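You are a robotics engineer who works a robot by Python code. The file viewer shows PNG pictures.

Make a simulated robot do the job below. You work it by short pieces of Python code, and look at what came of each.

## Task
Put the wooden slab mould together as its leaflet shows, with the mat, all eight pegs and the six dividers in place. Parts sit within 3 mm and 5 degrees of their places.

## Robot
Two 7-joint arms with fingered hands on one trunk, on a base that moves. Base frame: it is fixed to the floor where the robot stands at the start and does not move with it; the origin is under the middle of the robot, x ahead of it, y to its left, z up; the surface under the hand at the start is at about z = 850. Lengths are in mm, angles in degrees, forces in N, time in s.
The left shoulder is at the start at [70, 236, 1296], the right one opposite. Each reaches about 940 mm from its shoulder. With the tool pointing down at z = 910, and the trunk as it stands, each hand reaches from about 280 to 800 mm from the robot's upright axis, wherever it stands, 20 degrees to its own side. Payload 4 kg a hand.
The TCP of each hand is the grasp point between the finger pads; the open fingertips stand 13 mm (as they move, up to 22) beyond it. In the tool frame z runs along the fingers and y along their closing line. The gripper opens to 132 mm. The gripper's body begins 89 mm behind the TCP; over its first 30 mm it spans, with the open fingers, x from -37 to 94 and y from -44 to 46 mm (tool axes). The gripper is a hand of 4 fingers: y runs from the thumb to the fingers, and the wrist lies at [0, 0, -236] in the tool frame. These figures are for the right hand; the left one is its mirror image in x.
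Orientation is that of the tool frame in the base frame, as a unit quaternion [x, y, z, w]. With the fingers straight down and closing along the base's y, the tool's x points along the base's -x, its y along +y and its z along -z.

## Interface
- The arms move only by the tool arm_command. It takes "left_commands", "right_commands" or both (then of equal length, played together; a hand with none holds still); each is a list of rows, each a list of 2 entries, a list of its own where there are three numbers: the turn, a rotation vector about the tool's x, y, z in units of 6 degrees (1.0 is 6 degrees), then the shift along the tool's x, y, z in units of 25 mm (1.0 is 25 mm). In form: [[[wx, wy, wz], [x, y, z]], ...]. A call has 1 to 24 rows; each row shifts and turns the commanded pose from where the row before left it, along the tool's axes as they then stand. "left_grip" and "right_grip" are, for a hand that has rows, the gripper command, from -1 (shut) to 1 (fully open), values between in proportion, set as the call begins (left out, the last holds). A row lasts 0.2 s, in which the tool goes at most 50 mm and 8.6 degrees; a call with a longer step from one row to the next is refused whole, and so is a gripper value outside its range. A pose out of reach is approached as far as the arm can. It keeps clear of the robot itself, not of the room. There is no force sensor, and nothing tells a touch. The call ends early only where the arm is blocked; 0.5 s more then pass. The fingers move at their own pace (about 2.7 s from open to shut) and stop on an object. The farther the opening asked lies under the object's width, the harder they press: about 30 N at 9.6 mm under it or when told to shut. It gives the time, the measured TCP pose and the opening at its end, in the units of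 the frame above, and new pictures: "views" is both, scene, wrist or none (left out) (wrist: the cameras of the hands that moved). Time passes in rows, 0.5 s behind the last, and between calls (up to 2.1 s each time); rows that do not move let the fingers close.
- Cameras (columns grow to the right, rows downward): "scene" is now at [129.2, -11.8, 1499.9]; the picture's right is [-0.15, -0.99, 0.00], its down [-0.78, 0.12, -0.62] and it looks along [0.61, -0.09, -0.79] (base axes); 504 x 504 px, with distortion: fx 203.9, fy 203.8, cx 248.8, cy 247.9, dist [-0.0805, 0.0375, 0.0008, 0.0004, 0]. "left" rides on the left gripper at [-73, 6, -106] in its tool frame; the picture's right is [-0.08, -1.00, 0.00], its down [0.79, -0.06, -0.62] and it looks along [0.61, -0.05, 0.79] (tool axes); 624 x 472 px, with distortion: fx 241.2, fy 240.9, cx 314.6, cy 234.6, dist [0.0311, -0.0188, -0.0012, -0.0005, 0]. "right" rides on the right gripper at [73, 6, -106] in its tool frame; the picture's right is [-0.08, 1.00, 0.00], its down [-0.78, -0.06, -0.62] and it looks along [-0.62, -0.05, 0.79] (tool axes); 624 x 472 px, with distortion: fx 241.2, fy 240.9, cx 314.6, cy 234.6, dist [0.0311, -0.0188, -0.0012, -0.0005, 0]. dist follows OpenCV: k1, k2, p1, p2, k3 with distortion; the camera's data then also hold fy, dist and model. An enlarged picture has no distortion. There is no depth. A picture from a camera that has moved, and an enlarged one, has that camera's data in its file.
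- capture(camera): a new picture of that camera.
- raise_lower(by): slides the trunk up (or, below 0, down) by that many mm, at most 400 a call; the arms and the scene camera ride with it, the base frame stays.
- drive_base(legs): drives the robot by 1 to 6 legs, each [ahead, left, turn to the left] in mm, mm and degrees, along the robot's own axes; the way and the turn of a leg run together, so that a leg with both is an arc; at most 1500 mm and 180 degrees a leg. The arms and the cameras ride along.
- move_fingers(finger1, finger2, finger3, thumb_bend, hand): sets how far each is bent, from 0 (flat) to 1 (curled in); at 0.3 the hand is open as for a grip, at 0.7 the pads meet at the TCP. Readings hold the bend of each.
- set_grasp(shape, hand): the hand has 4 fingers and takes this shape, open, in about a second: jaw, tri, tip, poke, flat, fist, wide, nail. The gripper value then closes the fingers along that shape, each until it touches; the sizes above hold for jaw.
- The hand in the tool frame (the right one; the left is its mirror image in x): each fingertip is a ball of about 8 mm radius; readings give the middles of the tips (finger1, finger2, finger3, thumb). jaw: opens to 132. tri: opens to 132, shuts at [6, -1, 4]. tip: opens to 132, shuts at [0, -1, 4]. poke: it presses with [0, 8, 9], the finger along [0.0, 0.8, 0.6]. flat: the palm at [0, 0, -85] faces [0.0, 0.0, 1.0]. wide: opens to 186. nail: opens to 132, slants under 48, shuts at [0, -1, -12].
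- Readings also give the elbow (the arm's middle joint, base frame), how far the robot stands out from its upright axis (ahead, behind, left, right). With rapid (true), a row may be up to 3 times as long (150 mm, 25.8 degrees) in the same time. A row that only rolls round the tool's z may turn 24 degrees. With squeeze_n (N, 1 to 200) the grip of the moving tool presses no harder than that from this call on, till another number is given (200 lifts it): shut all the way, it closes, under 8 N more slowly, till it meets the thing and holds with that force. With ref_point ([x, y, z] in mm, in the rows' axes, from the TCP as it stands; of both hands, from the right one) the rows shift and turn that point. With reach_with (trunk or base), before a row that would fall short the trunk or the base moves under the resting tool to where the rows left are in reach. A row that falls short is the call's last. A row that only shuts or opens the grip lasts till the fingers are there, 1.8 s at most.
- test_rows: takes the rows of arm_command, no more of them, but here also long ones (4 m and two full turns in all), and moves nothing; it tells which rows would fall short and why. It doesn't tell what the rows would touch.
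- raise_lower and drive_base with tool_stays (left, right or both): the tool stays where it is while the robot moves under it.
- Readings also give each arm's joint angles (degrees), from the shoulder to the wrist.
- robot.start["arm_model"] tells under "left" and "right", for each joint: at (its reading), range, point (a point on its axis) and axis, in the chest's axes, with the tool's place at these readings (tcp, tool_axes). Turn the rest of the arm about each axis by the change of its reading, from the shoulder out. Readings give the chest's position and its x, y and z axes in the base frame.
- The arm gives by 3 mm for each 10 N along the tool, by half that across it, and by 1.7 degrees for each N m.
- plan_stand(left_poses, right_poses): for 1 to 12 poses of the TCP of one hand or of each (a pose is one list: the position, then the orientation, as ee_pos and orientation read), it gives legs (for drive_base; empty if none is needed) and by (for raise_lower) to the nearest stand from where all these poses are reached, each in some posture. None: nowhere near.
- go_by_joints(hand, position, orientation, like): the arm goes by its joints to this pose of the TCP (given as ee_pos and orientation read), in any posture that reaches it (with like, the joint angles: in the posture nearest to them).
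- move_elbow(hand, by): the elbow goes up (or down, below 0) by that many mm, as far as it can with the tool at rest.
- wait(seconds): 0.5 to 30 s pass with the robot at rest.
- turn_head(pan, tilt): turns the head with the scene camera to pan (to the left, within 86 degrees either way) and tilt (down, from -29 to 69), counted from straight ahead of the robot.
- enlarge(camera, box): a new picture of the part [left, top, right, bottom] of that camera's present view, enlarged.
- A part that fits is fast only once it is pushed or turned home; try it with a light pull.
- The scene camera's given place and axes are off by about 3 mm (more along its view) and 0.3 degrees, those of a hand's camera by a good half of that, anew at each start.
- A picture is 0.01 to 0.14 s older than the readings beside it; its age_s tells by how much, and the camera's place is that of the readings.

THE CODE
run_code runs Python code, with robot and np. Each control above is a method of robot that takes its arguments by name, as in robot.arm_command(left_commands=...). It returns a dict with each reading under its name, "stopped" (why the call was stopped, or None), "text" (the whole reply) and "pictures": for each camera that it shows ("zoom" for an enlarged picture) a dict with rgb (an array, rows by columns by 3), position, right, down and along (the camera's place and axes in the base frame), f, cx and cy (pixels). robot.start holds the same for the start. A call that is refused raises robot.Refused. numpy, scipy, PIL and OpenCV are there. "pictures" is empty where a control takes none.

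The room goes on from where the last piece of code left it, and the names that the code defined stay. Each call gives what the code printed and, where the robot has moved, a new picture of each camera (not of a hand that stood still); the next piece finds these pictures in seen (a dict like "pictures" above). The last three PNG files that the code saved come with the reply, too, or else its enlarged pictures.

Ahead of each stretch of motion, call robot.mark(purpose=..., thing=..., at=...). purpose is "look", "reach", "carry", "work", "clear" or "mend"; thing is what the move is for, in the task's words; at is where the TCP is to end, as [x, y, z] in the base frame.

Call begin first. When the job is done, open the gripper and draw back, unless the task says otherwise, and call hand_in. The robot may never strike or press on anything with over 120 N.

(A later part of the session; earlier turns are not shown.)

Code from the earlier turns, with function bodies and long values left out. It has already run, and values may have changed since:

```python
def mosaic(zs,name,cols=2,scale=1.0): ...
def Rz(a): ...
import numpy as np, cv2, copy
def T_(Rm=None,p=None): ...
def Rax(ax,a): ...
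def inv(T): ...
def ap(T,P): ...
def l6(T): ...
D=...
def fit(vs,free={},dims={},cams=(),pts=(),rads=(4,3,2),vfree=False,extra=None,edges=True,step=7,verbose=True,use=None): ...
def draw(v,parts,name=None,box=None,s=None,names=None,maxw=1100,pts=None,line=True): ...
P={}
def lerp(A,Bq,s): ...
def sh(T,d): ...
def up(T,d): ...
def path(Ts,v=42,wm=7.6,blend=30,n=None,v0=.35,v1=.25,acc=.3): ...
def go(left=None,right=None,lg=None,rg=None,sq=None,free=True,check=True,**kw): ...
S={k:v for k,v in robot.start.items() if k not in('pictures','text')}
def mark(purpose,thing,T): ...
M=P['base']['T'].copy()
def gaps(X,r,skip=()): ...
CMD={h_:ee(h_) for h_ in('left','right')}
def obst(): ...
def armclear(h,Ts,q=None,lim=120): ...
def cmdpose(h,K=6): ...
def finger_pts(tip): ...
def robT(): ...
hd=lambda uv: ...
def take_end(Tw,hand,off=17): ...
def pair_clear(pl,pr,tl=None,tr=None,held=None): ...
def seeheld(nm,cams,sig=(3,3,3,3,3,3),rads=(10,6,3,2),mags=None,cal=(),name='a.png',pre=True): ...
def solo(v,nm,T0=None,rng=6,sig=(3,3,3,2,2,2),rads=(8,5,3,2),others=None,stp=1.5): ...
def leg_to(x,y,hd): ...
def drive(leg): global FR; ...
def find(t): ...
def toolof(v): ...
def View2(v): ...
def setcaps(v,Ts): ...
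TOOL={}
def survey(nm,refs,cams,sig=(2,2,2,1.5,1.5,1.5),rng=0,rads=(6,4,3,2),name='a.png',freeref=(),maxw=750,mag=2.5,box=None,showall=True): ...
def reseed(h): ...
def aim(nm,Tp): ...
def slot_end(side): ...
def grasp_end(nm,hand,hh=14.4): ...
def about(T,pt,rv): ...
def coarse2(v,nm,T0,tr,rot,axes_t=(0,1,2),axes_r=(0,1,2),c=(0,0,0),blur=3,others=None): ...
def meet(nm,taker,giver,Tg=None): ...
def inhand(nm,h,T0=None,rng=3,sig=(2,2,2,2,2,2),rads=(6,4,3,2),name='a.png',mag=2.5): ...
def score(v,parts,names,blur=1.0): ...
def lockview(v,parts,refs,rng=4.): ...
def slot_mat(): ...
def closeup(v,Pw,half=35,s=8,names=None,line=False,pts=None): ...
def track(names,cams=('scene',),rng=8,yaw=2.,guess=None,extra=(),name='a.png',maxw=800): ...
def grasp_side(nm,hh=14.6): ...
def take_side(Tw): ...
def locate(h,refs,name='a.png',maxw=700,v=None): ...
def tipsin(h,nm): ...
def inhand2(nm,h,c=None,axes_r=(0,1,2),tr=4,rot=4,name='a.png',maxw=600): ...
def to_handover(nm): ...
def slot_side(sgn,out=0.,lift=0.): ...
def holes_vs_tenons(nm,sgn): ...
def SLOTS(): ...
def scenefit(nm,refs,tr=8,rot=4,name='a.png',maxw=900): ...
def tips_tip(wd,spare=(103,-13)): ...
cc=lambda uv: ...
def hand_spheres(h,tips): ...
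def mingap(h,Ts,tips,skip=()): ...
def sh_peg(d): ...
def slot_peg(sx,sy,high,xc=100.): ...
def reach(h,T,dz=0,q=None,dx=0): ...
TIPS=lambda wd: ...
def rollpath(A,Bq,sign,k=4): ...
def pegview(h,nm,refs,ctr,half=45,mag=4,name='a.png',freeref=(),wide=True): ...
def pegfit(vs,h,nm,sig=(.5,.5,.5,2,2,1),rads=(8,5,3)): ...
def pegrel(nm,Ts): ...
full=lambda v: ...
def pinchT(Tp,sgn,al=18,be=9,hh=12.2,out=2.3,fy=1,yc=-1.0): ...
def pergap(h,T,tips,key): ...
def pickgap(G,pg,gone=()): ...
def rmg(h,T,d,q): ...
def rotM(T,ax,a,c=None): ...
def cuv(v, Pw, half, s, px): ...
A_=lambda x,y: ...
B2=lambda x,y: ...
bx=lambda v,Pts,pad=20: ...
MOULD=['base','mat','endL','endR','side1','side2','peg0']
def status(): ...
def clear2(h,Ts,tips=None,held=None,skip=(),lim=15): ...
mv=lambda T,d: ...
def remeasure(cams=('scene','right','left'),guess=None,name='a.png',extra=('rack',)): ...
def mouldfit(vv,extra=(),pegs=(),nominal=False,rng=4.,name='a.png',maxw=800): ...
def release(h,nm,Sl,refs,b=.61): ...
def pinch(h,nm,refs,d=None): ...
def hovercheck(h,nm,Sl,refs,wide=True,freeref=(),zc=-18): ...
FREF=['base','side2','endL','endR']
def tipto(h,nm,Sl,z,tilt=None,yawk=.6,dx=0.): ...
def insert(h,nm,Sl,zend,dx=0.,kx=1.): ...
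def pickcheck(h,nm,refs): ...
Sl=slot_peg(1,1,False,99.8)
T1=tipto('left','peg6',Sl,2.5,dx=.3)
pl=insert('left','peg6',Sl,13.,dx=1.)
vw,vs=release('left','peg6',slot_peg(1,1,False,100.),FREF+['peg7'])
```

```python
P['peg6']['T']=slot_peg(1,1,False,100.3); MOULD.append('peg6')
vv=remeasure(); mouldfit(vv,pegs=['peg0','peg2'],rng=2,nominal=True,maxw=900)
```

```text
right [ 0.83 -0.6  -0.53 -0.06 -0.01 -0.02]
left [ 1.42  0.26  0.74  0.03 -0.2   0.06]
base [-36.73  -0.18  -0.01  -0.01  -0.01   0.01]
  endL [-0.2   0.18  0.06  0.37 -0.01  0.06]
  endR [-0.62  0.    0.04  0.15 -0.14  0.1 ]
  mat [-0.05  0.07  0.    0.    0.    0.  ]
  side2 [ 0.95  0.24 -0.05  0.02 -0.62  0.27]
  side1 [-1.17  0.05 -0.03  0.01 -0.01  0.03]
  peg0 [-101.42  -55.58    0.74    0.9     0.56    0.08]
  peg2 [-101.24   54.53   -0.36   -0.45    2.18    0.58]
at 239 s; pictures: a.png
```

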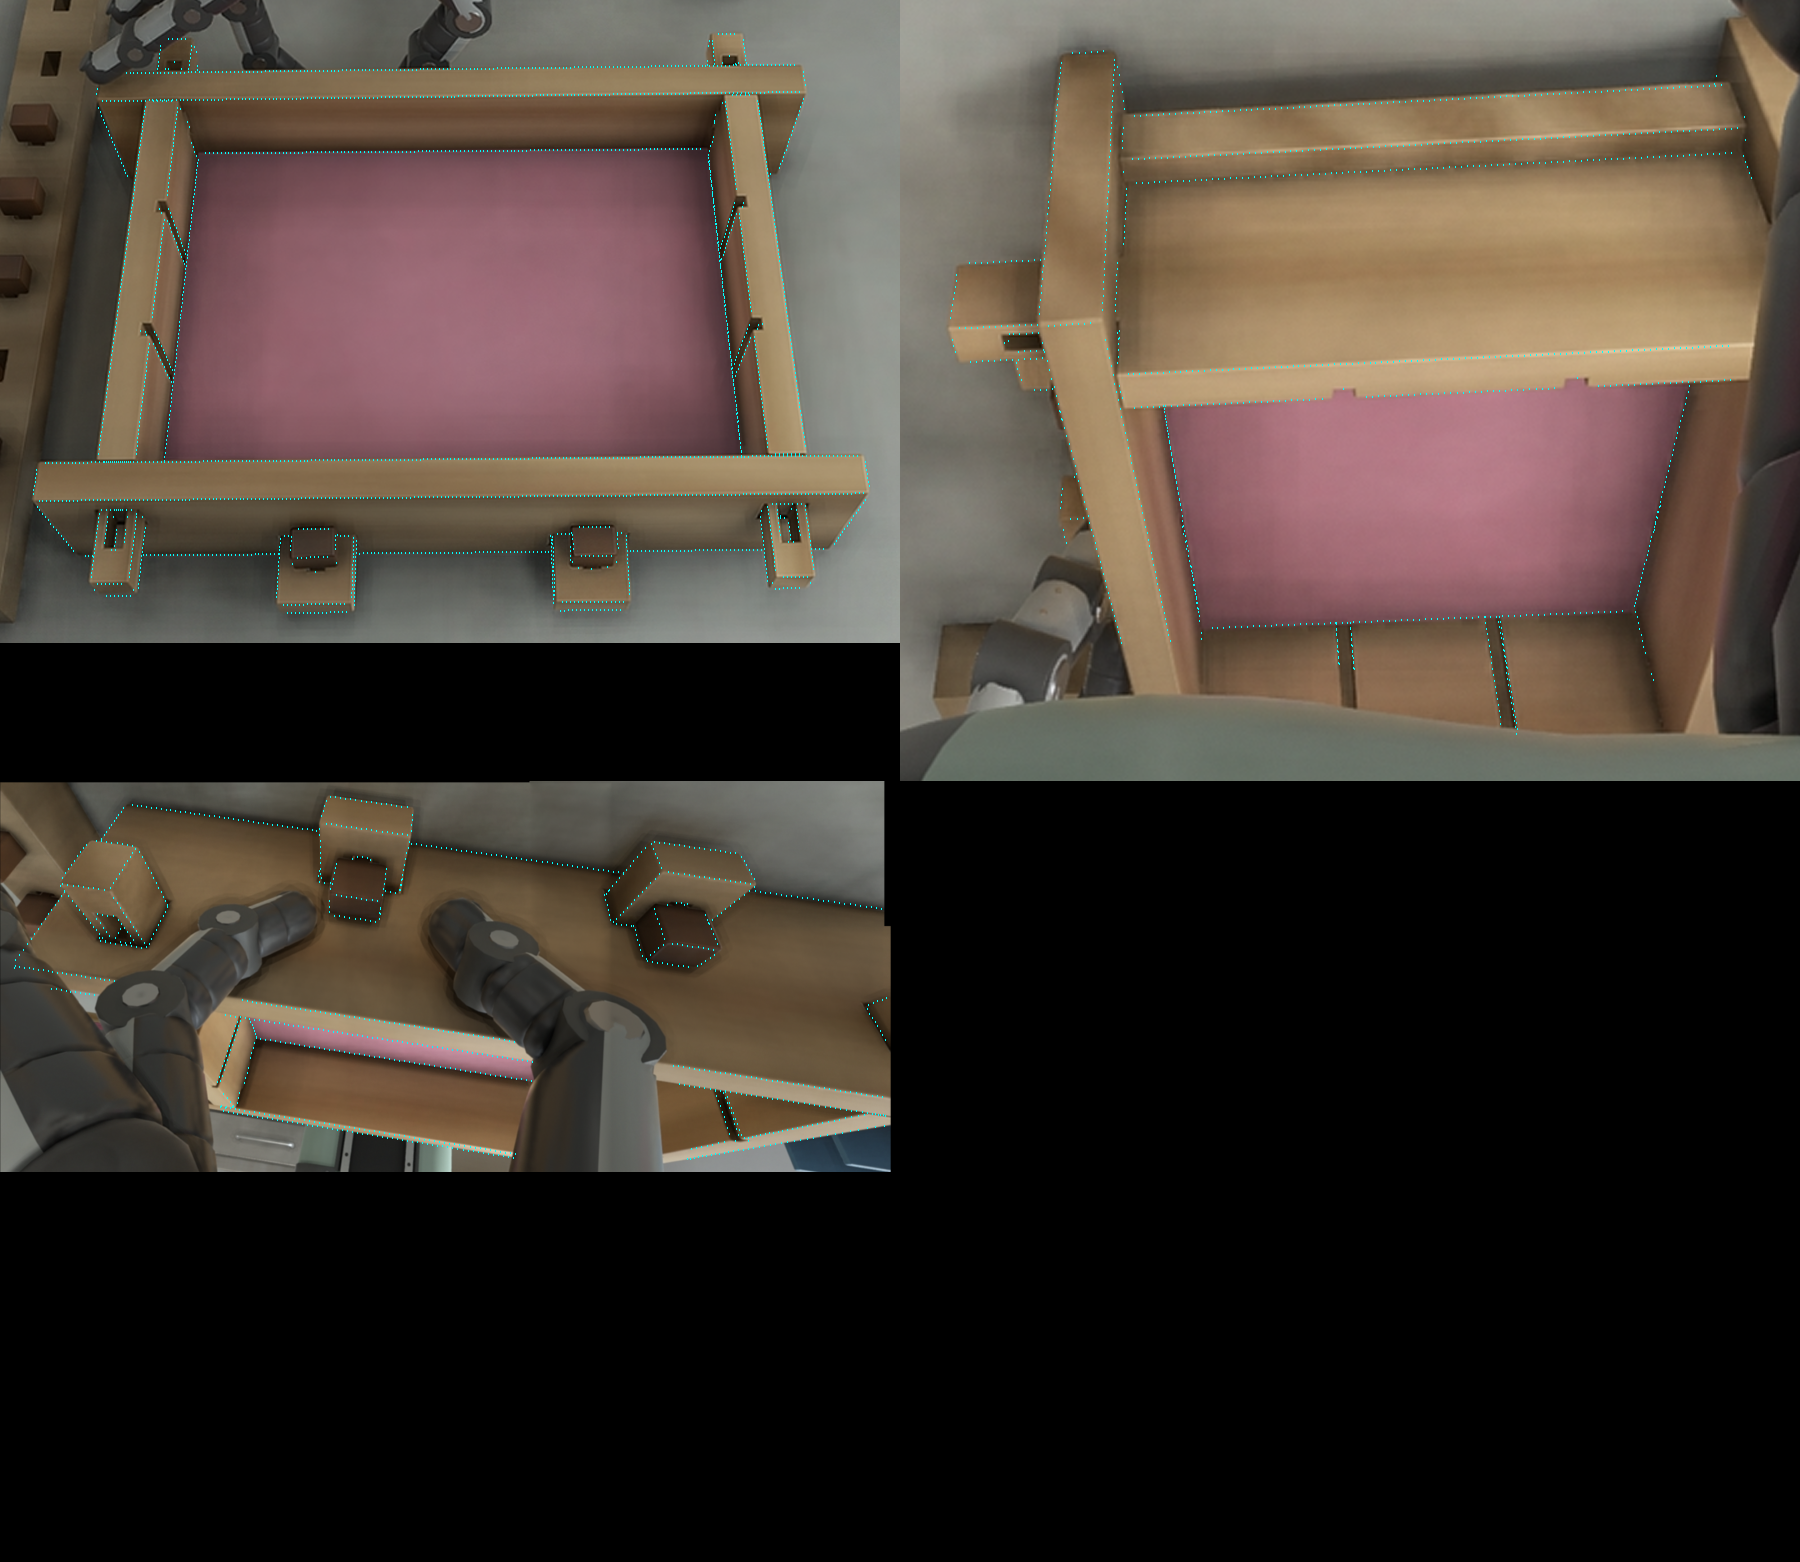

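```python
tO=[[-22.8,102.7,-12.9],[0,23,4.9],[22.4,106.6,-16.3],[0,-25,4.3]]; tC=[tO[0],[0,17.5,5],tO[2],[0,-14,4.2]]
def pinchY(Tp,sgn,al,be,ya=0,**k): return pinchT(Tp@T_(None,[0,0,0]),sgn,al,be,**k) if ya==0 else rotM(pinchT(Tp,sgn,al,be,**k),'z',ya,ap(Tp,[sgn*k.get('out',2.3),0,12]))
res=[]
for al in (20,25,30,35):
  for be in (-6,-3,0):
    for ya in (0,4,7):
        k=dict(hh=12.8,out=2.6,fy=1,yc=1.3); G=pinchY(P['peg5']['T'],1,al,be,ya,**k); s=hand_spheres('left',tO); g=gaps(ap(G,s[:,:3]),s[:,3],skip=('peg5',)); kk=sorted(g,key=g.get)[:2]
        T2=pinchY(slot_peg(1,1,True,99.7),1,al,be,ya,**k); s=hand_spheres('left',tC); g2=gaps(ap(T2,s[:,:3]),s[:,3],skip=('peg5',)); k2=sorted(g2,key=g2.get)[:2]
        print(al,be,ya,[(q,round(float(g[q]),1)) for q in kk],'| place',[(q,round(float(g2[q]),1)) for q in k2],pergap('left',T2,tC,'side2'))
```

```text
20 -6 0 [('side2', 0.5), ('rack', 2.7)] | place [('side2', 1.8), ('endR', 5.4)] [68.7, 1.8, 62.9, 1.9]
20 -6 4 [('side2', 2.6), ('rack', 2.7)] | place [('side2', 0.6), ('endR', 5.4)] [67.0, 0.6, 62.3, 3.0]
20 -6 7 [('rack', 2.7), ('side2', 4.2)] | place [('side2', -0.2), ('endR', 5.3)] [65.8, -0.2, 61.7, 3.8]
20 -3 0 [('side2', -0.1), ('rack', 3.8)] | place [('side2', 1.8), ('endR', 6.1)] [69.1, 1.8, 63.7, 1.9]
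20 -3 4 [('side2', 2.1), ('rack', 3.8)] | place [('side2', 0.6), ('endR', 6.1)] [67.5, 0.6, 63.1, 3.0]
20 -3 7 [('side2', 3.8), ('rack', 3.8)] | place [('side2', -0.2), ('endR', 6.0)] [66.3, -0.2, 62.5, 3.8]
20 0 0 [('side2', -0.6), ('rack', 4.9)] | place [('side2', 1.8), ('endR', 6.8)] [69.6, 1.8, 64.6, 1.9]
20 0 4 [('side2', 1.7), ('rack', 4.9)] | place [('side2', 0.6), ('endR', 6.8)] [68.0, 0.6, 64.0, 3.0]
20 0 7 [('side2', 3.4), ('rack', 4.9)] | place [('side2', -0.2), ('endR', 6.7)] [66.8, -0.2, 63.4, 3.8]
25 -6 0 [('side2', 1.6), ('rack', 2.8)] | place [('side2', 1.7), ('endR', 5.4)] [69.3, 1.7, 63.5, 1.9]
25 -6 4 [('rack', 2.7), ('side2', 3.6)] | place [('side2', 0.6), ('endR', 5.4)] [67.5, 0.6, 62.8, 3.0]
25 -6 7 [('rack', 2.7), ('side2', 5.0)] | place [('side2', -0.2), ('endR', 5.3)] [66.3, -0.2, 62.3, 3.8]
25 -3 0 [('side2', 1.1), ('rack', 3.8)] | place [('side2', 1.7), ('endR', 6.1)] [69.6, 1.7, 64.3, 1.9]
25 -3 4 [('side2', 3.1), ('rack', 3.8)] | place [('side2', 0.6), ('endR', 6.1)] [67.9, 0.6, 63.6, 3.0]
25 -3 7 [('rack', 3.8), ('side2', 4.6)] | place [('side2', -0.2), ('endR', 6.0)] [66.6, -0.2, 63.1, 3.8]
25 0 0 [('side2', 0.6), ('rack', 4.9)] | place [('side2', 1.7), ('endR', 6.8)] [70.1, 1.7, 65.2, 1.9]
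25 0 4 [('side2', 2.7), ('rack', 4.9)] | place [('side2', 0.6), ('endR', 6.8)] [68.3, 0.6, 64.5, 3.0]
25 0 7 [('side2', 4.3), ('rack', 4.9)] | place [('side2', -0.2), ('endR', 6.7)] [67.1, -0.2, 64.0, 3.8]
30 -6 0 [('side2', 2.4), ('rack', 2.8)] | place [('side2', 1.7), ('endR', 5.4)] [69.8, 1.7, 64.1, 2.0]
30 -6 4 [('rack', 2.7), ('side2', 4.2)] | place [('side2', 0.5), ('endR', 5.4)] [68.0, 0.5, 63.2, 3.0]
30 -6 7 [('rack', 2.7), ('side2', 5.5)] | place [('side2', -0.3), ('endR', 5.3)] [66.7, -0.3, 62.7, 3.8]
30 -3 0 [('side2', 1.8), ('rack', 3.9)] | place [('side2', 1.7), ('endR', 6.2)] [70.1, 1.7, 64.9, 2.0]
30 -3 4 [('side2', 3.8), ('rack', 3.8)] | place [('side2', 0.5), ('endR', 6.1)] [68.3, 0.5, 64.0, 3.0]
30 -3 7 [('rack', 3.8), ('side2', 5.1)] | place [('side2', -0.3), ('endR', 6.1)] [67.0, -0.3, 63.5, 3.8]
30 0 0 [('side2', 1.4), ('rack', 5.0)] | place [('side2', 1.7), ('endR', 6.9)] [70.4, 1.7, 65.7, 1.9]
30 0 4 [('side2', 3.5), ('rack', 4.9)] | place [('side2', 0.6), ('endR', 6.8)] [68.6, 0.6, 64.9, 3.0]
30 0 7 [('side2', 4.8), ('rack', 4.9)] | place [('side2', -0.3), ('endR', 6.8)] [67.4, -0.3, 64.4, 3.8]
35 -6 0 [('rack', 2.8), ('side2', 3.0)] | place [('side2', 1.6), ('endR', 5.5)] [70.3, 1.6, 64.7, 2.0]
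35 -6 4 [('rack', 2.8), ('side2', 4.6)] | place [('side2', 0.5), ('endR', 5.4)] [68.5, 0.5, 63.8, 3.0]
35 -6 7 [('rack', 2.7), ('side2', 5.7)] | place [('side2', -0.3), ('endR', 5.4)] [67.1, -0.3, 63.1, 3.8]
35 -3 0 [('side2', 2.6), ('rack', 3.9)] | place [('side2', 1.6), ('endR', 6.2)] [70.5, 1.6, 65.5, 2.0]
35 -3 4 [('rack', 3.9), ('side2', 4.2)] | place [('side2', 0.5), ('endR', 6.1)] [68.7, 0.5, 64.5, 3.0]
35 -3 7 [('rack', 3.8), ('side2', 5.5)] | place [('side2', -0.3), ('endR', 6.1)] [67.4, -0.3, 63.9, 3.8]
35 0 0 [('side2', 2.2), ('endR', 4.4)] | place [('side2', 1.6), ('endR', 6.9)] [70.7, 1.6, 66.2, 2.0]
35 0 4 [('side2', 3.9), ('rack', 5.0)] | place [('side2', 0.5), ('endR', 6.8)] [68.9, 0.5, 65.4, 3.0]
35 0 7 [('rack', 4.9), ('side2', 5.3)] | place [('side2', -0.3), ('endR', 6.8)] [67.6, -0.3, 64.8, 3.8]
at 239 s; pictures: none, as the robot has not moved
```

```python
reseed('left'); C=CMD['left']
G5=pinchY(P['peg5']['T'],1,28,-1,5,hh=13.2,out=2.6,fy=1,yc=1.3); H5=up(G5,9)
pl=path([C,sh(C,(6,0,20)),sh(lerp(C,H5,.25),(24,0,58)),sh(H5,(12,-10,58)),sh(H5,(3,0,22)),H5],blend=[8,22,22,10],v0=.3,v1=.15,acc=.27); clear2('left',pl,tips=tO,lim=20); armclear('left',pl)
PN='high peg 1'; mark('reach',PN,G5); go(left=pl,free=False)
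RREF=['rack','peg5','peg4','peg3','side2','endR']; pickcheck('left','peg5',RREF); print(S['left_fingertips'],pergap('left',TOOL['left'],S['left_fingertips'],'side2'))
```

```text
left 9 rows: side2 2.4 | side2 6.7 | side2 14.5 | - | - | side2 11.2 | side2 5.5 | side2 4.5 | side2 3.9
left arm gaps: [] end q [  97.   23. -128.   77.  -72.   38. -126.] miss 0.0
left M-pos [ 57.9 196.7  26. ] w 115.2 q [98, 23, -130, 78, -69, 39, -125] elbow [-18. 332. 461.] | off (M axes) [-1.59  1.14 -1.59 -0.44 -0.44 -0.09]
edges 976 median |r| 0.49 px
  peg5 moved [ 0.01  0.03  0.02 -0.03 -0.04 -0.06] sd [0.13 0.05 0.05 0.15 0.17 0.29]
left dv [ 0.31 -2.43  1.29 -0.    0.11 -0.02] tool-cmd [-0.42  0.13 -2.6  -0.39 -0.38 -0.1 ]
tips in peg5 [[21.6, 103.4, 21.8], [1.5, 21.7, 18.5], [-17.1, 104.5, 45.8], [5.3, -25.4, 21.9]]
[ 54.43 196.87   1.49  -0.06  -0.12  -0.2 ]
a.png box 0 0 scale 0.962
[[-22.8, 102.7, -12.9], [-1.1, 23.2, 4.4], [22.4, 106.6, -16.3], [0.4, -24.1, 2.6]] [96.9, 53.3, 88.6, 4.0]
at 242 s; pictures: scene, left, a.png
```

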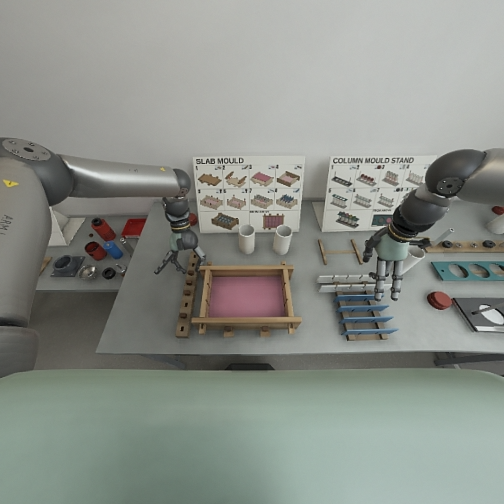

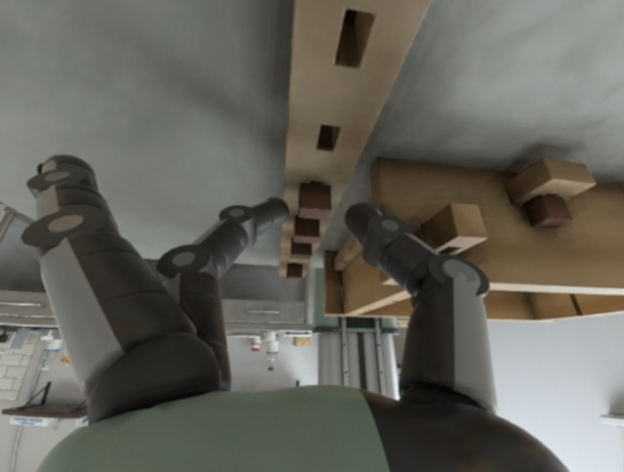

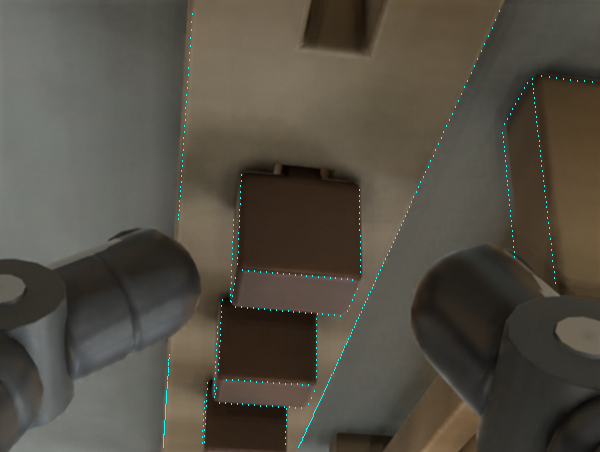

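```python
P['peg5']['T']=M@T_(None,[54.5,196.8,1.4]); G5=pinchY(P['peg5']['T'],1,28,-1,5,hh=12.9,out=2.5,fy=1,yc=1.3)
reseed('left'); G5[:3,:3]=CMD['left'][:3,:3]; print(ap(inv(P['peg5']['T'])@G5,tC).round(1))
go(left=[lerp(CMD['left'],G5,.6),G5],free=False); pinch('left','peg5',RREF)
```

```text
[[ 22.  103.5  15.1]
 [  0.9  16.1  11.9]
 [-16.8 104.7  39. ]
 [  3.9 -15.3  13.4]]
left M-pos [ 57.1 196.5  19.9] w 115.2 q [97, 22, -131, 77, -68, 39, -125] elbow [-16. 333. 455.] | off (M axes) [-2.05  0.72  1.66 -0.05 -0.06  0.01]
[[-22.8, 102.7, -12.9], [0.2, 19.1, 5.4], [22.4, 106.6, -16.3], [-0.3, -10.5, 4.2]]
edges 803 median |r| 0.60 px
left dv [ 0.77 -0.8  -0.33 -0.07  0.09  0.02] tool-cmd [ 0.08 -1.57  1.17  0.03 -0.01 -0.03]
edges 49 median |r| 0.44 px
  peg5 moved [-0.79  1.03  0.33 -2.    2.58  0.37] sd [0.34 0.15 0.16 0.76 0.4  1.2 ]
tips in peg5 [[22.7, 100.1, 20.5], [0.8, 14.6, 13.1], [-17.0, 100.8, 42.7], [4.0, -14.9, 13.7]]
[ 53.71 197.83   1.73  -2.     2.58   0.37]
a.png box 0 0 scale 0.962
at 244 s; pictures: scene, left, a.png
```

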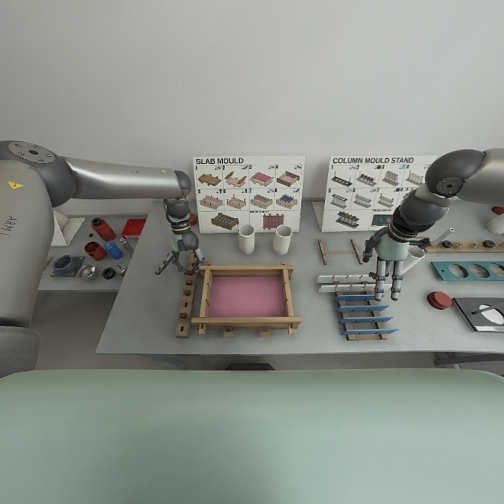

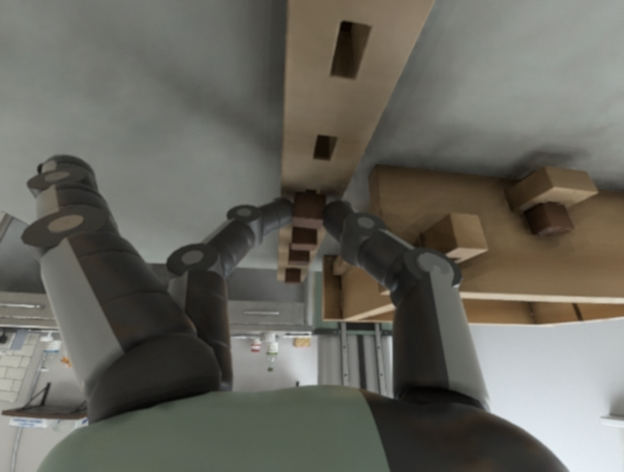

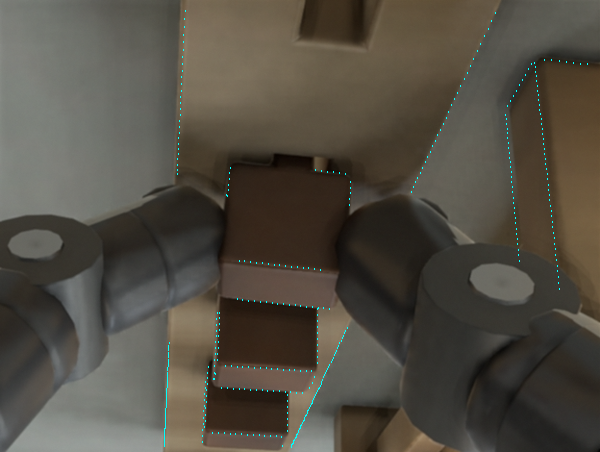

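```python
def slot_peg(sx,sy,high,xc=100.):
    if not high: return P['base']['T']@T_(None,[sx*xc,sy*D['bty'],0])
    e=P['endR' if sy>0 else 'endL']['T']; s=np.sign((inv(P['base']['T'])@e)[0,0])
    return e@T_(Rz(0 if s>0 else 180),[s*sx*xc,0,D['et1']])
reseed('left'); C=CMD['left']
Sl=slot_peg(1,1,True,100.); print(l6(inv(P['base']['T'])@Sl).round(2)); Tt=aim('peg5',Sl@T_(Rax('y',1.2))); HV=sh(Tt,(3.5,0,31))
l1=path([C,up(C,24)],v=14,v0=.4,v1=1.,acc=.3)
l2=path([up(C,24),sh(C,(4,0,84)),sh(HV,(8,8,22)),HV],blend=[22,10],v0=.55,v1=.2)
pl=l1+l2; clear2('left',pl,held='peg5',lim=25); print(pergap('left',Tt,S['left_fingertips'],'side2'))
mark('carry',PN,HV); go(left=pl,free=False)
vw,vs=hovercheck('left','peg5',Sl,['endR','side2','base','peg6'],freeref=[('side2',[.7,.5,.01,.01,.3,.2]),('endR',[.5,.3,.05,.2,.1,.2])]); status(); Sl=slot_peg(1,1,True,100.); pegrel('peg5',Sl)
```

```text
[ 99.27 127.92  39.02   0.15  -0.14   0.1 ]
left 9 rows: p-rack -14.0 | p-rack -13.8 | p-rack -8.1 | p-rack 5.4 | side2 21.5 | p-side2 11.6 | p-side2 12.0 | p-side2 7.0 | p-side2 4.6
[66.1, -0.1, 62.9, 3.2]
left M-pos [ 70.7 124.8  88.4] w 101.9 q [105, 14, -129, 79, -70, 44, -116] elbow [-12. 284. 500.] | off (M axes) [-0.33  1.36  0.74  0.25  0.27  0.02]
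edges 947 median |r| 0.40 px
  side2 moved [-0.07 -0.02 -0.   -0.    0.07 -0.02] sd [0.12 0.08 0.01 0.01 0.12 0.05]
  endR moved [ 0.1  -0.02  0.01 -0.05 -0.01 -0.02] sd [0.19 0.12 0.05 0.09 0.07 0.05]
left dv [ 0.66 -0.58  0.69  0.01  0.07 -0.08] tool-cmd [-0.23 -0.04 -0.22  0.19  0.2   0.08]
edges 148 median |r| 0.67 px
  peg5 moved [ 0.29 -0.16 -0.15 -0.44 -3.24  1.08] sd [0.21 0.04 0.16 0.13 0.23 0.3 ]
tips in peg5 [[25.6, 97.8, 24.2], [1.1, 14.7, 13.4], [-12.8, 98.1, 48.6], [4.2, -16.2, 14.8]]
peg5 head [ 3.57  0.81 30.67] tip [ 4.33 -0.26  7.2 ] rot [-2.63 -1.82  1.26]
[[-22.8, 102.7, -12.9], [0.3, 20.6, 6.0], [22.4, 106.6, -16.3], [0.6, -10.3, 2.5]]
a.png box 0 0 scale 1.202
base [-36.73  -0.18  -0.01  -0.01  -0.01   0.01]
  endL [-0.2   0.18  0.06  0.37 -0.01  0.06]
  endR [-1.    0.05  0.05  0.35 -0.16  0.  ]
  mat [-0.05  0.07  0.    0.    0.    0.  ]
  side2 [ 1.   -0.09 -0.05  0.02  0.03  0.05]
  side1 [-1.17  0.05 -0.03  0.01 -0.01  0.03]
peg5 head [ 3.98  1.2  30.61] tip [4.73 0.05 7.15] rot [-2.83 -1.8   1.36]
at 246 s; pictures: scene, left, a.png
```

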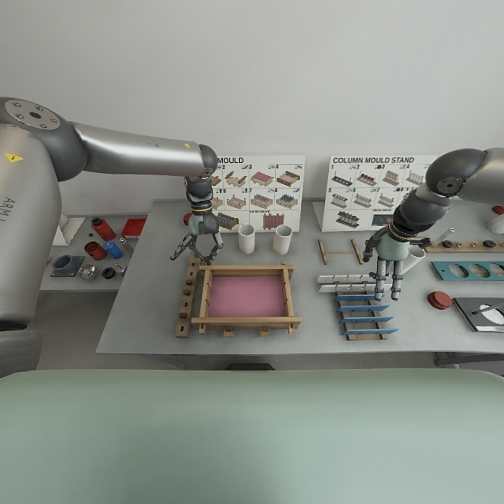

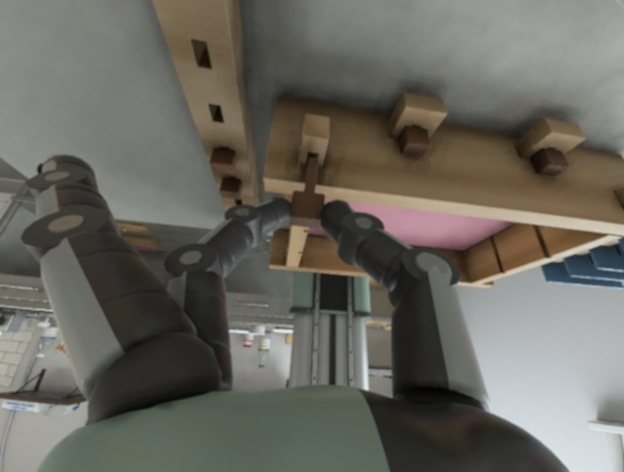

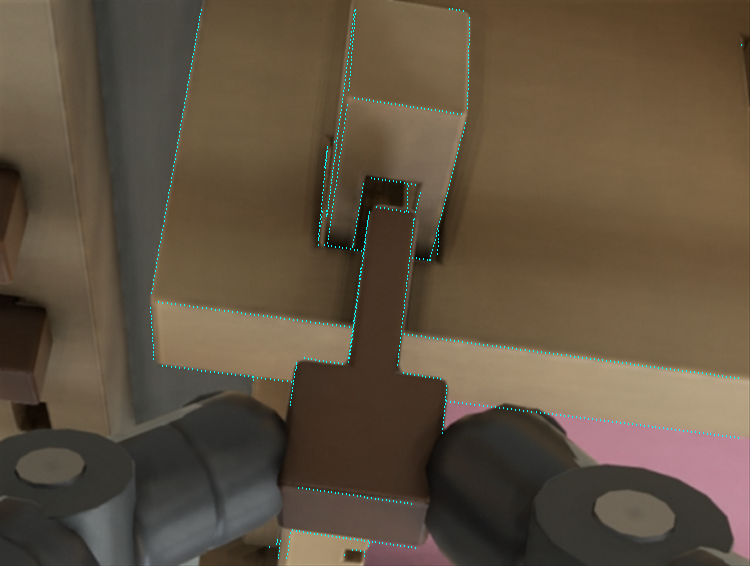

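```python
Sl=slot_peg(1,1,True,101.); HREF=['endR','side2','base','peg6']
reseed('left'); T1=tipto('left','peg5',Sl,2.5,tilt=0.,dx=0.); pl=path([CMD['left'],T1],v=6,n=3); clear2('left',pl,held='peg5')
go(left=pl,free=False); vw,vs=hovercheck('left','peg5',Sl,HREF,wide=False)
```

```text
left 3 rows: p-side2 2.9 | p-side2 1.4 | p-side2 0.5
left M-pos [ 67.3 124.8  83.2] w 101.9 q [104, 11, -130, 77, -72, 45, -117] elbow [ -6. 272. 498.] | off (M axes) [-0.58  3.58  0.76 -0.37  0.06 -0.09]
edges 933 median |r| 0.46 px
left dv [ 1.55 -1.24  1.51 -0.03  0.11 -0.02] tool-cmd [ 0.1   0.96 -0.64 -0.43 -0.02  0.04]
edges 149 median |r| 0.56 px
  peg5 moved [ 0.23  0.05 -0.01 -0.26 -0.93 -0.17] sd [0.21 0.04 0.14 0.13 0.24 0.31]
tips in peg5 [[25.5, 97.7, 24.2], [1.0, 14.6, 13.5], [-12.5, 97.8, 49.2], [4.2, -16.3, 14.7]]
peg5 head [ 0.04  0.87 25.3 ] tip [0.72 0.59 1.81] rot [-0.68 -1.67  0.42]
[[-22.8, 102.7, -12.9], [0.3, 20.6, 6.0], [22.4, 106.6, -16.3], [0.6, -10.3, 2.5]]
a.png box 0 0 scale 1.202
at 247 s; pictures: scene, left, a.png
```

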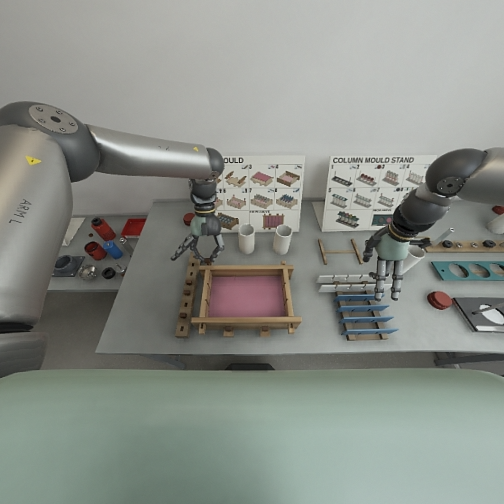

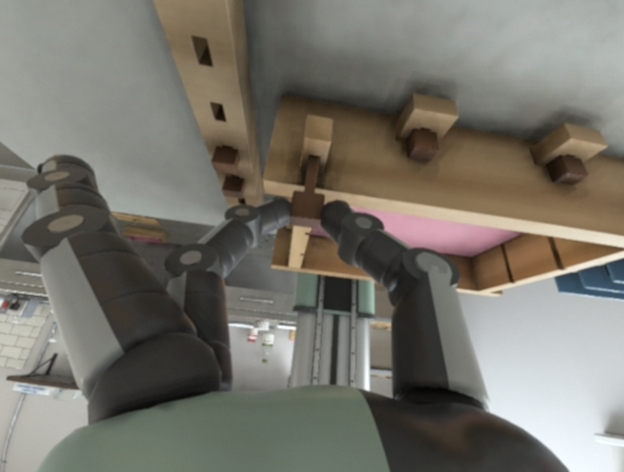

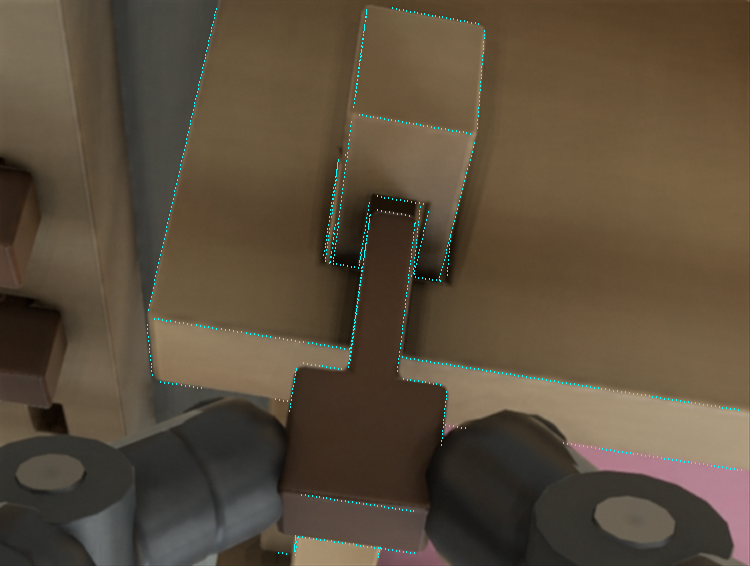

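```python
pl=insert('left','peg5',Sl,6.,dx=-.1); go(left=pl,free=False); vw,vs=hovercheck('left','peg5',Sl,HREF,wide=False,zc=0)
```

```text
left M-pos [ 67.9 123.4  63.7] w 101.5 q [102, 11, -131, 76, -71, 44, -117] elbow [ -4. 264. 487.] | off (M axes) [ 0.87  2.68  0.56 -0.37  0.06 -0.09]
edges 788 median |r| 0.74 px
left dv [ 0.67 -0.82 -0.89  0.06  0.09 -0.04] tool-cmd [ 0.78  0.42  1.02 -0.35 -0.07 -0.  ]
edges 98 median |r| 0.26 px
  peg5 moved [-0.02 -0.05  0.08  1.44  0.5   0.99] sd [0.23 0.04 0.14 0.22 0.33 0.33]
tips in peg5 [[27.0, 97.9, 21.9], [1.2, 14.9, 13.0], [-11.2, 99.2, 46.6], [3.9, -16.0, 15.0]]
peg5 head [-0.11 -0.38  7.75] tip [  0.38  -0.03 -15.74] rot [ 0.82 -1.21  1.39]
[[-22.8, 102.7, -12.9], [0.3, 20.6, 6.0], [22.4, 106.6, -16.3], [0.6, -10.3, 2.5]]
a.png box 0 0 scale 1.202
at 249 s; pictures: scene, left, a.png
```

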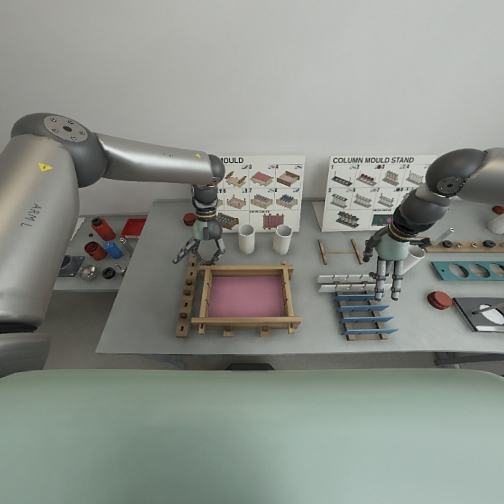

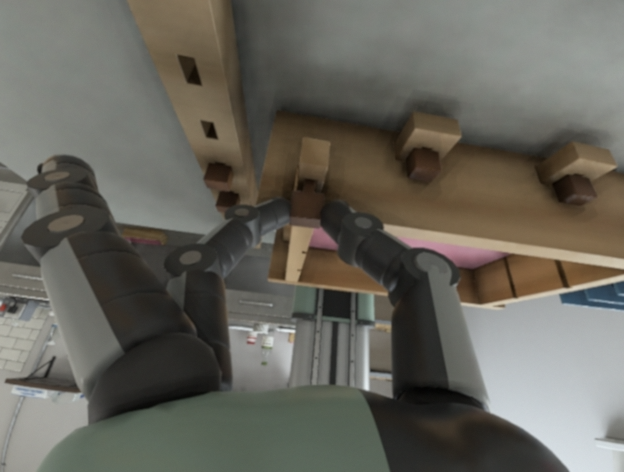

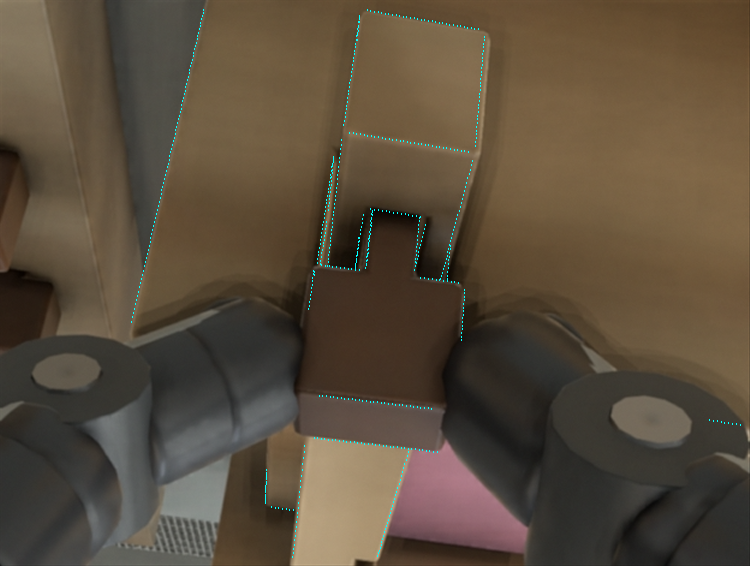

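```python
vw,vs=release('left','peg5',slot_peg(1,1,True,101.),HREF)
```

```text
[[-22.8, 102.7, -12.9], [-0.5, 21.8, 6.2], [23.3, 106.6, -15.2], [0.2, -22.7, 3.5]]
edges 783 median |r| 0.71 px
left dv [ 1.05 -2.05  0.59 -0.05  0.11  0.05] tool-cmd [ 1.02  1.1   0.51 -0.34 -0.04 -0.05]
edges 104 median |r| 0.40 px
  peg5 moved [ 0.56 -0.23  0.49  0.26 -0.34 -0.78] sd [0.27 0.04 0.18 0.22 0.33 0.37]
peg5 head [ 0.56 -0.23  0.49] tip [  0.7   -0.13 -23.01] rot [ 0.26 -0.34 -0.78]
a.png box 0 0 scale 1.122
at 250 s; pictures: scene, left, a.png
```

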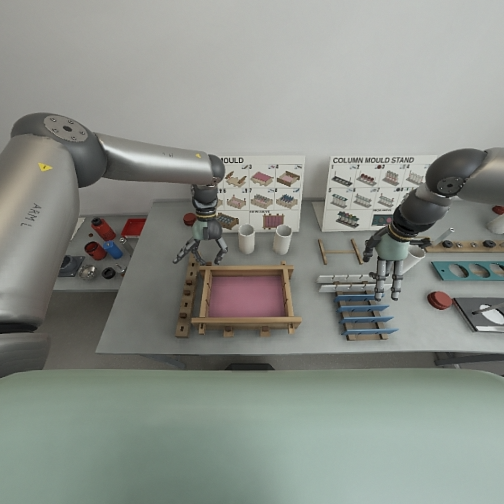

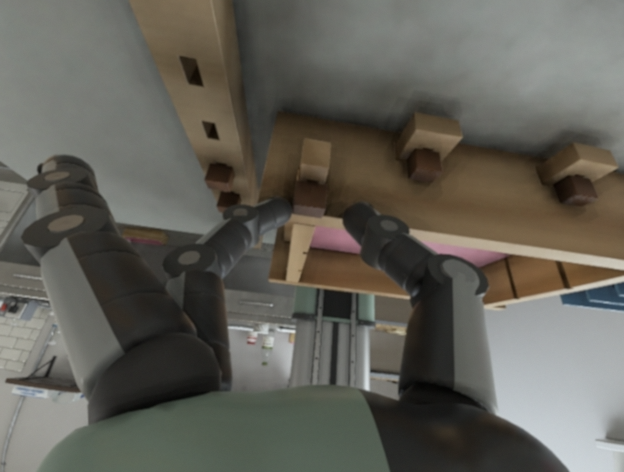

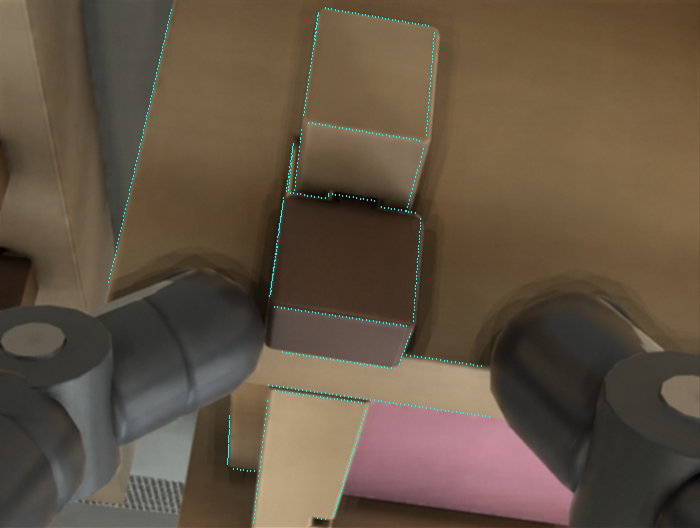

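```python
P['peg5']['T']=slot_peg(1,1,True,101.2); MOULD.append('peg5')
def gl(T,tips,skip=(),n=3,h='left'):
    s=hand_spheres(h,tips); g=gaps(ap(T,s[:,:3]),s[:,3],skip=skip); return [(q,round(float(g[q]),1)) for q in sorted(g,key=g.get)[:n]]
for al in (6,10,14):
  for be in (-4,-2,0):
    k=dict(hh=13.2,out=2.2,fy=1,yc=1.5); G=pinchT(P['peg1']['T'],1,al,be,**k); T2=pinchT(slot_peg(1,-1,True,101),1,al,be,**k)
    print(al,be,gl(G,tO,('peg1',)),'| place',gl(up(T2,3),tC,('peg1',),4),pergap('left',up(T2,3),tC,'side2'))
```

```text
6 -4 [('rack', 3.8), ('endR', 6.2), ('side1', 14.5)] | place [('side2', 0.9), ('endL', 8.8), ('peg7', 47.4), ('mat', 47.6)] [26.9, 0.9, 10.0, 1.5]
6 -2 [('endR', 3.9), ('rack', 4.5), ('side1', 14.4)] | place [('side2', 0.9), ('endL', 9.3), ('mat', 48.1), ('peg7', 50.3)] [28.1, 0.9, 13.7, 1.3]
6 0 [('endR', 1.4), ('rack', 5.2), ('side1', 14.4)] | place [('side2', 1.0), ('endL', 9.8), ('mat', 48.6), ('base', 51.5)] [29.6, 1.0, 17.3, 1.2]
10 -4 [('rack', 3.8), ('endR', 6.0), ('side1', 15.9)] | place [('side2', 0.9), ('endL', 8.8), ('peg7', 46.3), ('mat', 47.6)] [27.4, 0.9, 11.3, 1.5]
10 -2 [('endR', 3.6), ('rack', 4.5), ('side1', 15.8)] | place [('side2', 0.9), ('endL', 9.3), ('mat', 48.1), ('peg7', 49.2)] [28.4, 0.9, 15.0, 1.3]
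10 0 [('endR', 1.1), ('rack', 5.2), ('side1', 15.6)] | place [('side2', 1.0), ('endL', 9.8), ('mat', 48.6), ('base', 51.5)] [29.8, 1.0, 18.7, 1.2]
14 -4 [('rack', 3.8), ('endR', 5.5), ('side1', 16.9)] | place [('side2', 0.8), ('endL', 8.8), ('peg7', 45.2), ('mat', 47.6)] [27.9, 0.8, 12.5, 1.5]
14 -2 [('endR', 3.1), ('rack', 4.5), ('side1', 16.8)] | place [('side2', 0.9), ('endL', 9.3), ('peg7', 48.0), ('mat', 48.1)] [28.7, 0.9, 16.2, 1.4]
14 0 [('endR', 0.6), ('rack', 5.2), ('side1', 16.6)] | place [('side2', 0.9), ('endL', 9.8), ('mat', 48.6), ('peg7', 50.9)] [29.8, 0.9, 19.9, 1.2]
at 250 s; pictures: none, as the robot has not moved
```

```python
reseed('left'); C=CMD['left']; tl=S['left_fingertips']
G1=pinchT(P['peg1']['T'],1,7,-3,hh=13.2,out=2.3,fy=1,yc=1.8); H1=up(G1,9)
pl=path([C,sh(C,(3,1.5,18)),sh(lerp(C,H1,.15),(10,8,38)),sh(H1,(25,4,62)),sh(H1,(0,2,28)),H1],blend=[8,20,22,10],v0=.25,v1=.15,acc=.27); clear2('left',pl,lim=20); armclear('left',pl)
PN='high peg 2'; mark('reach',PN,G1); go(left=pl,free=False)
RREF=['rack','peg1','peg3','side1','endR']; pickcheck('left','peg1',RREF); print(S['left_fingertips'],gl(TOOL['left'],S['left_fingertips']))
```

```text
left 10 rows: peg5 1.5 | peg5 10.9 | - | - | - | - | - | side1 17.3 | peg1 6.0 | peg1 3.4
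left arm gaps: [] end q [ 102.   46. -127.  132.  -61.   -5.  -99.] miss 0.0
left M-pos [-95.9 197.8  28. ] w 115.0 q [100, 47, -123, 133, -64, -5, -99] elbow [-88. 465. 458.] | off (M axes) [-1.52  2.63 -0.1   0.33  0.    0.04]
edges 405 median |r| 0.31 px
  peg1 moved [-0.04 -0.16 -0.02  0.06 -0.05  0.93] sd [0.1  0.07 0.05 0.17 0.2  0.33]
left dv [ 1.05 -0.61  0.66  0.04  0.34 -0.02] tool-cmd [-2.31  0.26 -2.48  0.17 -0.03  0.3 ]
tips in peg1 [[29.1, 101.5, 28.9], [2.1, 21.4, 17.7], [-15.4, 106.0, 38.5], [0.5, -25.0, 22.8]]
[-98.16 196.12   1.38   0.13  -0.1    2.18]
a.png box 0 0 scale 0.962
[[-22.8, 102.7, -12.9], [-0.5, 22.4, 5.3], [22.7, 105.2, -17.1], [-0.1, -24.2, 2.7]] [('peg1', 4.6), ('endR', 8.2), ('rack', 9.9)]
at 252 s; pictures: scene, left, a.png
```

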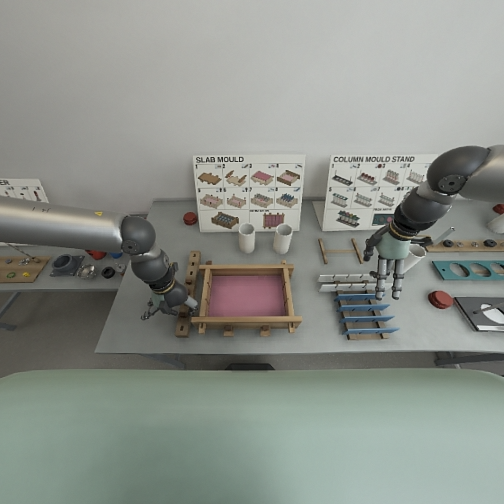

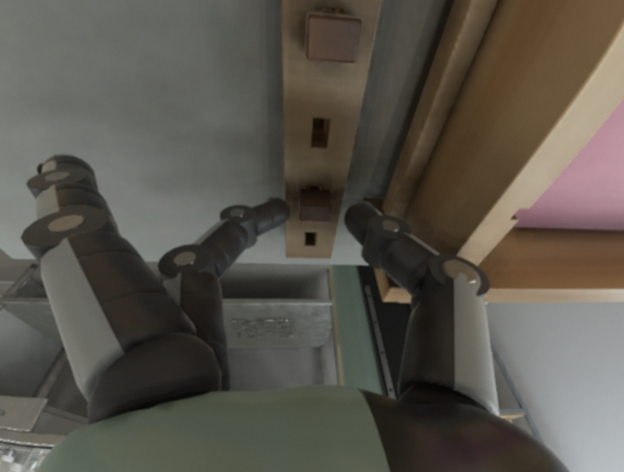

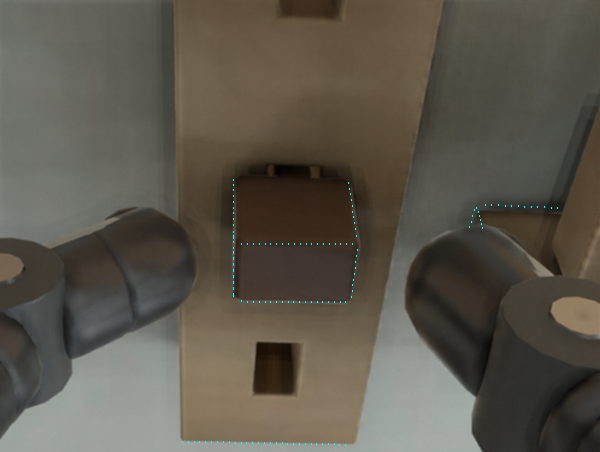

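```python
P['peg1']['T']=M@T_(Rz(.5),[-98.1,196.15,1.4])
go(left=[sh(CMD['left'],(.8,-.5,-4)),sh(CMD['left'],(1.,-.6,-6.7))],free=False); pinch('left','peg1',RREF)
```

```text
left M-pos [-94.6 195.8  21.4] w 115.0 q [99, 47, -124, 132, -64, -6, -100] elbow [-88. 462. 455.] | off (M axes) [-1.23  1.24 -0.    0.33  0.    0.04]
[[-22.8, 102.7, -12.9], [-0.1, 18.9, 4.9], [22.7, 105.2, -17.1], [0.3, -11.4, 4.0]]
edges 328 median |r| 0.34 px
left dv [ 0.27  0.16  2.52  0.11  0.66 -0.05] tool-cmd [-2.29 -1.13 -1.59 -0.01 -0.14  0.55]
edges 50 median |r| 0.85 px
  peg1 moved [-0.11  0.54 -0.1   0.32 -1.35  1.01] sd [0.23 0.16 0.19 0.96 0.59 1.04]
tips in peg1 [[28.9, 99.5, 21.9], [2.6, 15.4, 12.5], [-15.5, 103.3, 32.4], [1.9, -14.8, 15.2]]
[-98.22 196.69   1.3    0.33  -1.35   1.51]
a.png box 0 0 scale 0.962
at 255 s; pictures: scene, left, a.png
```

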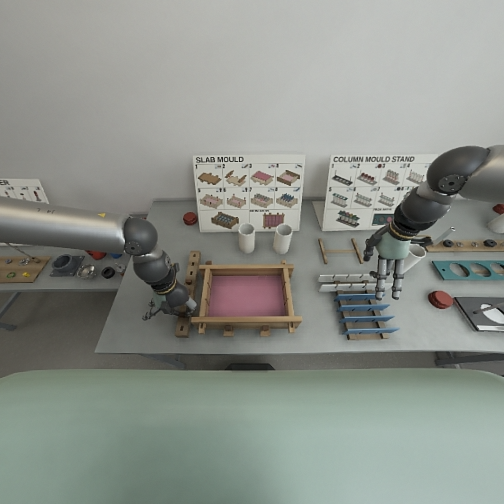

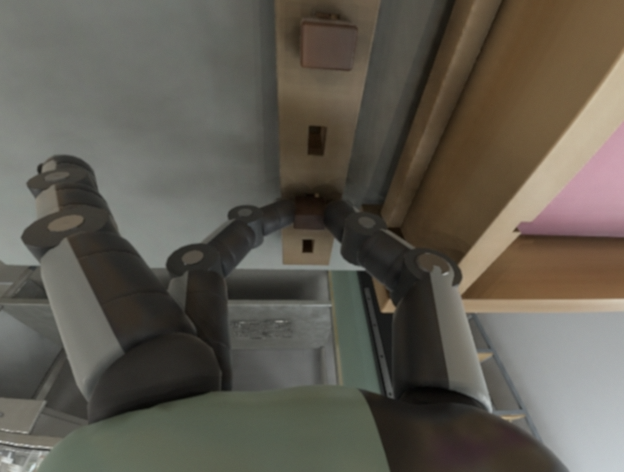

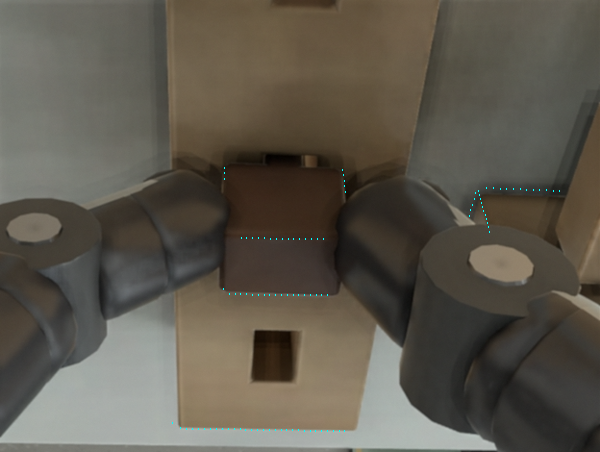

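```python
reseed('left'); C=CMD['left']
Sl=slot_peg(1,-1,True,100.6); Tt=aim('peg1',Sl@T_(Rax('y',-.7))); HV=sh(Tt,(3,0,31))
l1=path([C,up(C,24)],v=14,v0=.4,v1=1.,acc=.3)
l2=path([up(C,24),sh(C,(0,0,100)),sh(HV,(4,10,30)),HV],blend=[25,14],v0=.55,v1=.2)
pl=l1+l2; clear2('left',pl,held='peg1',lim=25); armclear('left',pl); pair_clear(pl,[CMD['right']])
mark('carry',PN,HV); go(left=pl,free=False)
HREF=['endL','side2','base','peg7']
vw,vs=hovercheck('left','peg1',Sl,HREF,freeref=[('side2',[.7,.5,.01,.01,.3,.2]),('endL',[.5,.3,.05,.2,.1,.2])]); status(); Sl=slot_peg(1,-1,True,100.6); pegrel('peg1',Sl)
```

```text
left 16 rows: p-rack -13.9 | p-rack -13.2 | p-rack -8.4 | p-rack 5.9 | - | - | p-endR 24.8 | p-endR 24.8 | - | - | - | p-side2 23.7 | p-side2 22.1 | p-side2 15.1 | p-side2 5.5 | p-side2 4.3
left arm gaps: [] end q [ 103.  -12. -118.   71.  -62.   30.  -95.] miss 0.0
hand-hand [465, 465, 466, 467, 462, 431, 392, 354, 318, 281, 245, 210, 178, 154, 150, 149]
left M-pos [  67.3 -131.3   88.9] w 102.1 q [101, -11, -114, 70, -67, 27, -98] elbow [-18. 128. 485.] | off (M axes) [-2.09  0.04  0.65  0.11  0.5  -0.58]
edges 890 median |r| 0.37 px
  side2 moved [-0.    0.01 -0.   -0.   -0.02 -0.03] sd [0.1  0.07 0.01 0.01 0.11 0.05]
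  endL moved [-0.02  0.49  0.01  0.37 -0.07 -0.11] sd [0.16 0.11 0.05 0.11 0.08 0.04]
left dv [ 0.5   1.49  0.6   0.04 -0.02  0.05] tool-cmd [-2.2  -1.63  0.07  0.14  0.38 -0.66]
edges 110 median |r| 0.43 px
  peg1 moved [ 0.05  0.04 -0.56 -0.63 -0.46 -0.86] sd [0.17 0.03 0.22 0.13 0.19 0.36]
tips in peg1 [[27.6, 97.1, 28.8], [2.4, 15.0, 14.2], [-16.7, 99.5, 39.8], [2.7, -17.0, 14.2]]
peg1 head [ 0.8  -0.23 30.56] tip [ 1.1  -1.74  7.12] rot [-3.69 -0.79 -1.52]
[[-22.8, 102.7, -12.9], [0.0, 20.5, 4.6], [22.7, 105.2, -17.1], [-0.3, -11.5, 4.3]]
a.png box 0 0 scale 1.202
base [-36.73  -0.18  -0.01  -0.01  -0.01   0.01]
  endL [-1.02  1.31  0.1   0.93 -0.16 -0.3 ]
  endR [-1.    0.05  0.05  0.35 -0.16  0.  ]
  mat [-0.05  0.07  0.    0.    0.    0.  ]
  side2 [ 1.02  0.27 -0.05  0.02  0.07 -0.05]
  side1 [-1.17  0.05 -0.03  0.01 -0.01  0.03]
peg1 head [ 1.82  0.02 30.27] tip [ 2.07 -1.72  6.84] rot [-4.25 -0.66 -1.15]
at 258 s; pictures: scene, left, a.png
```

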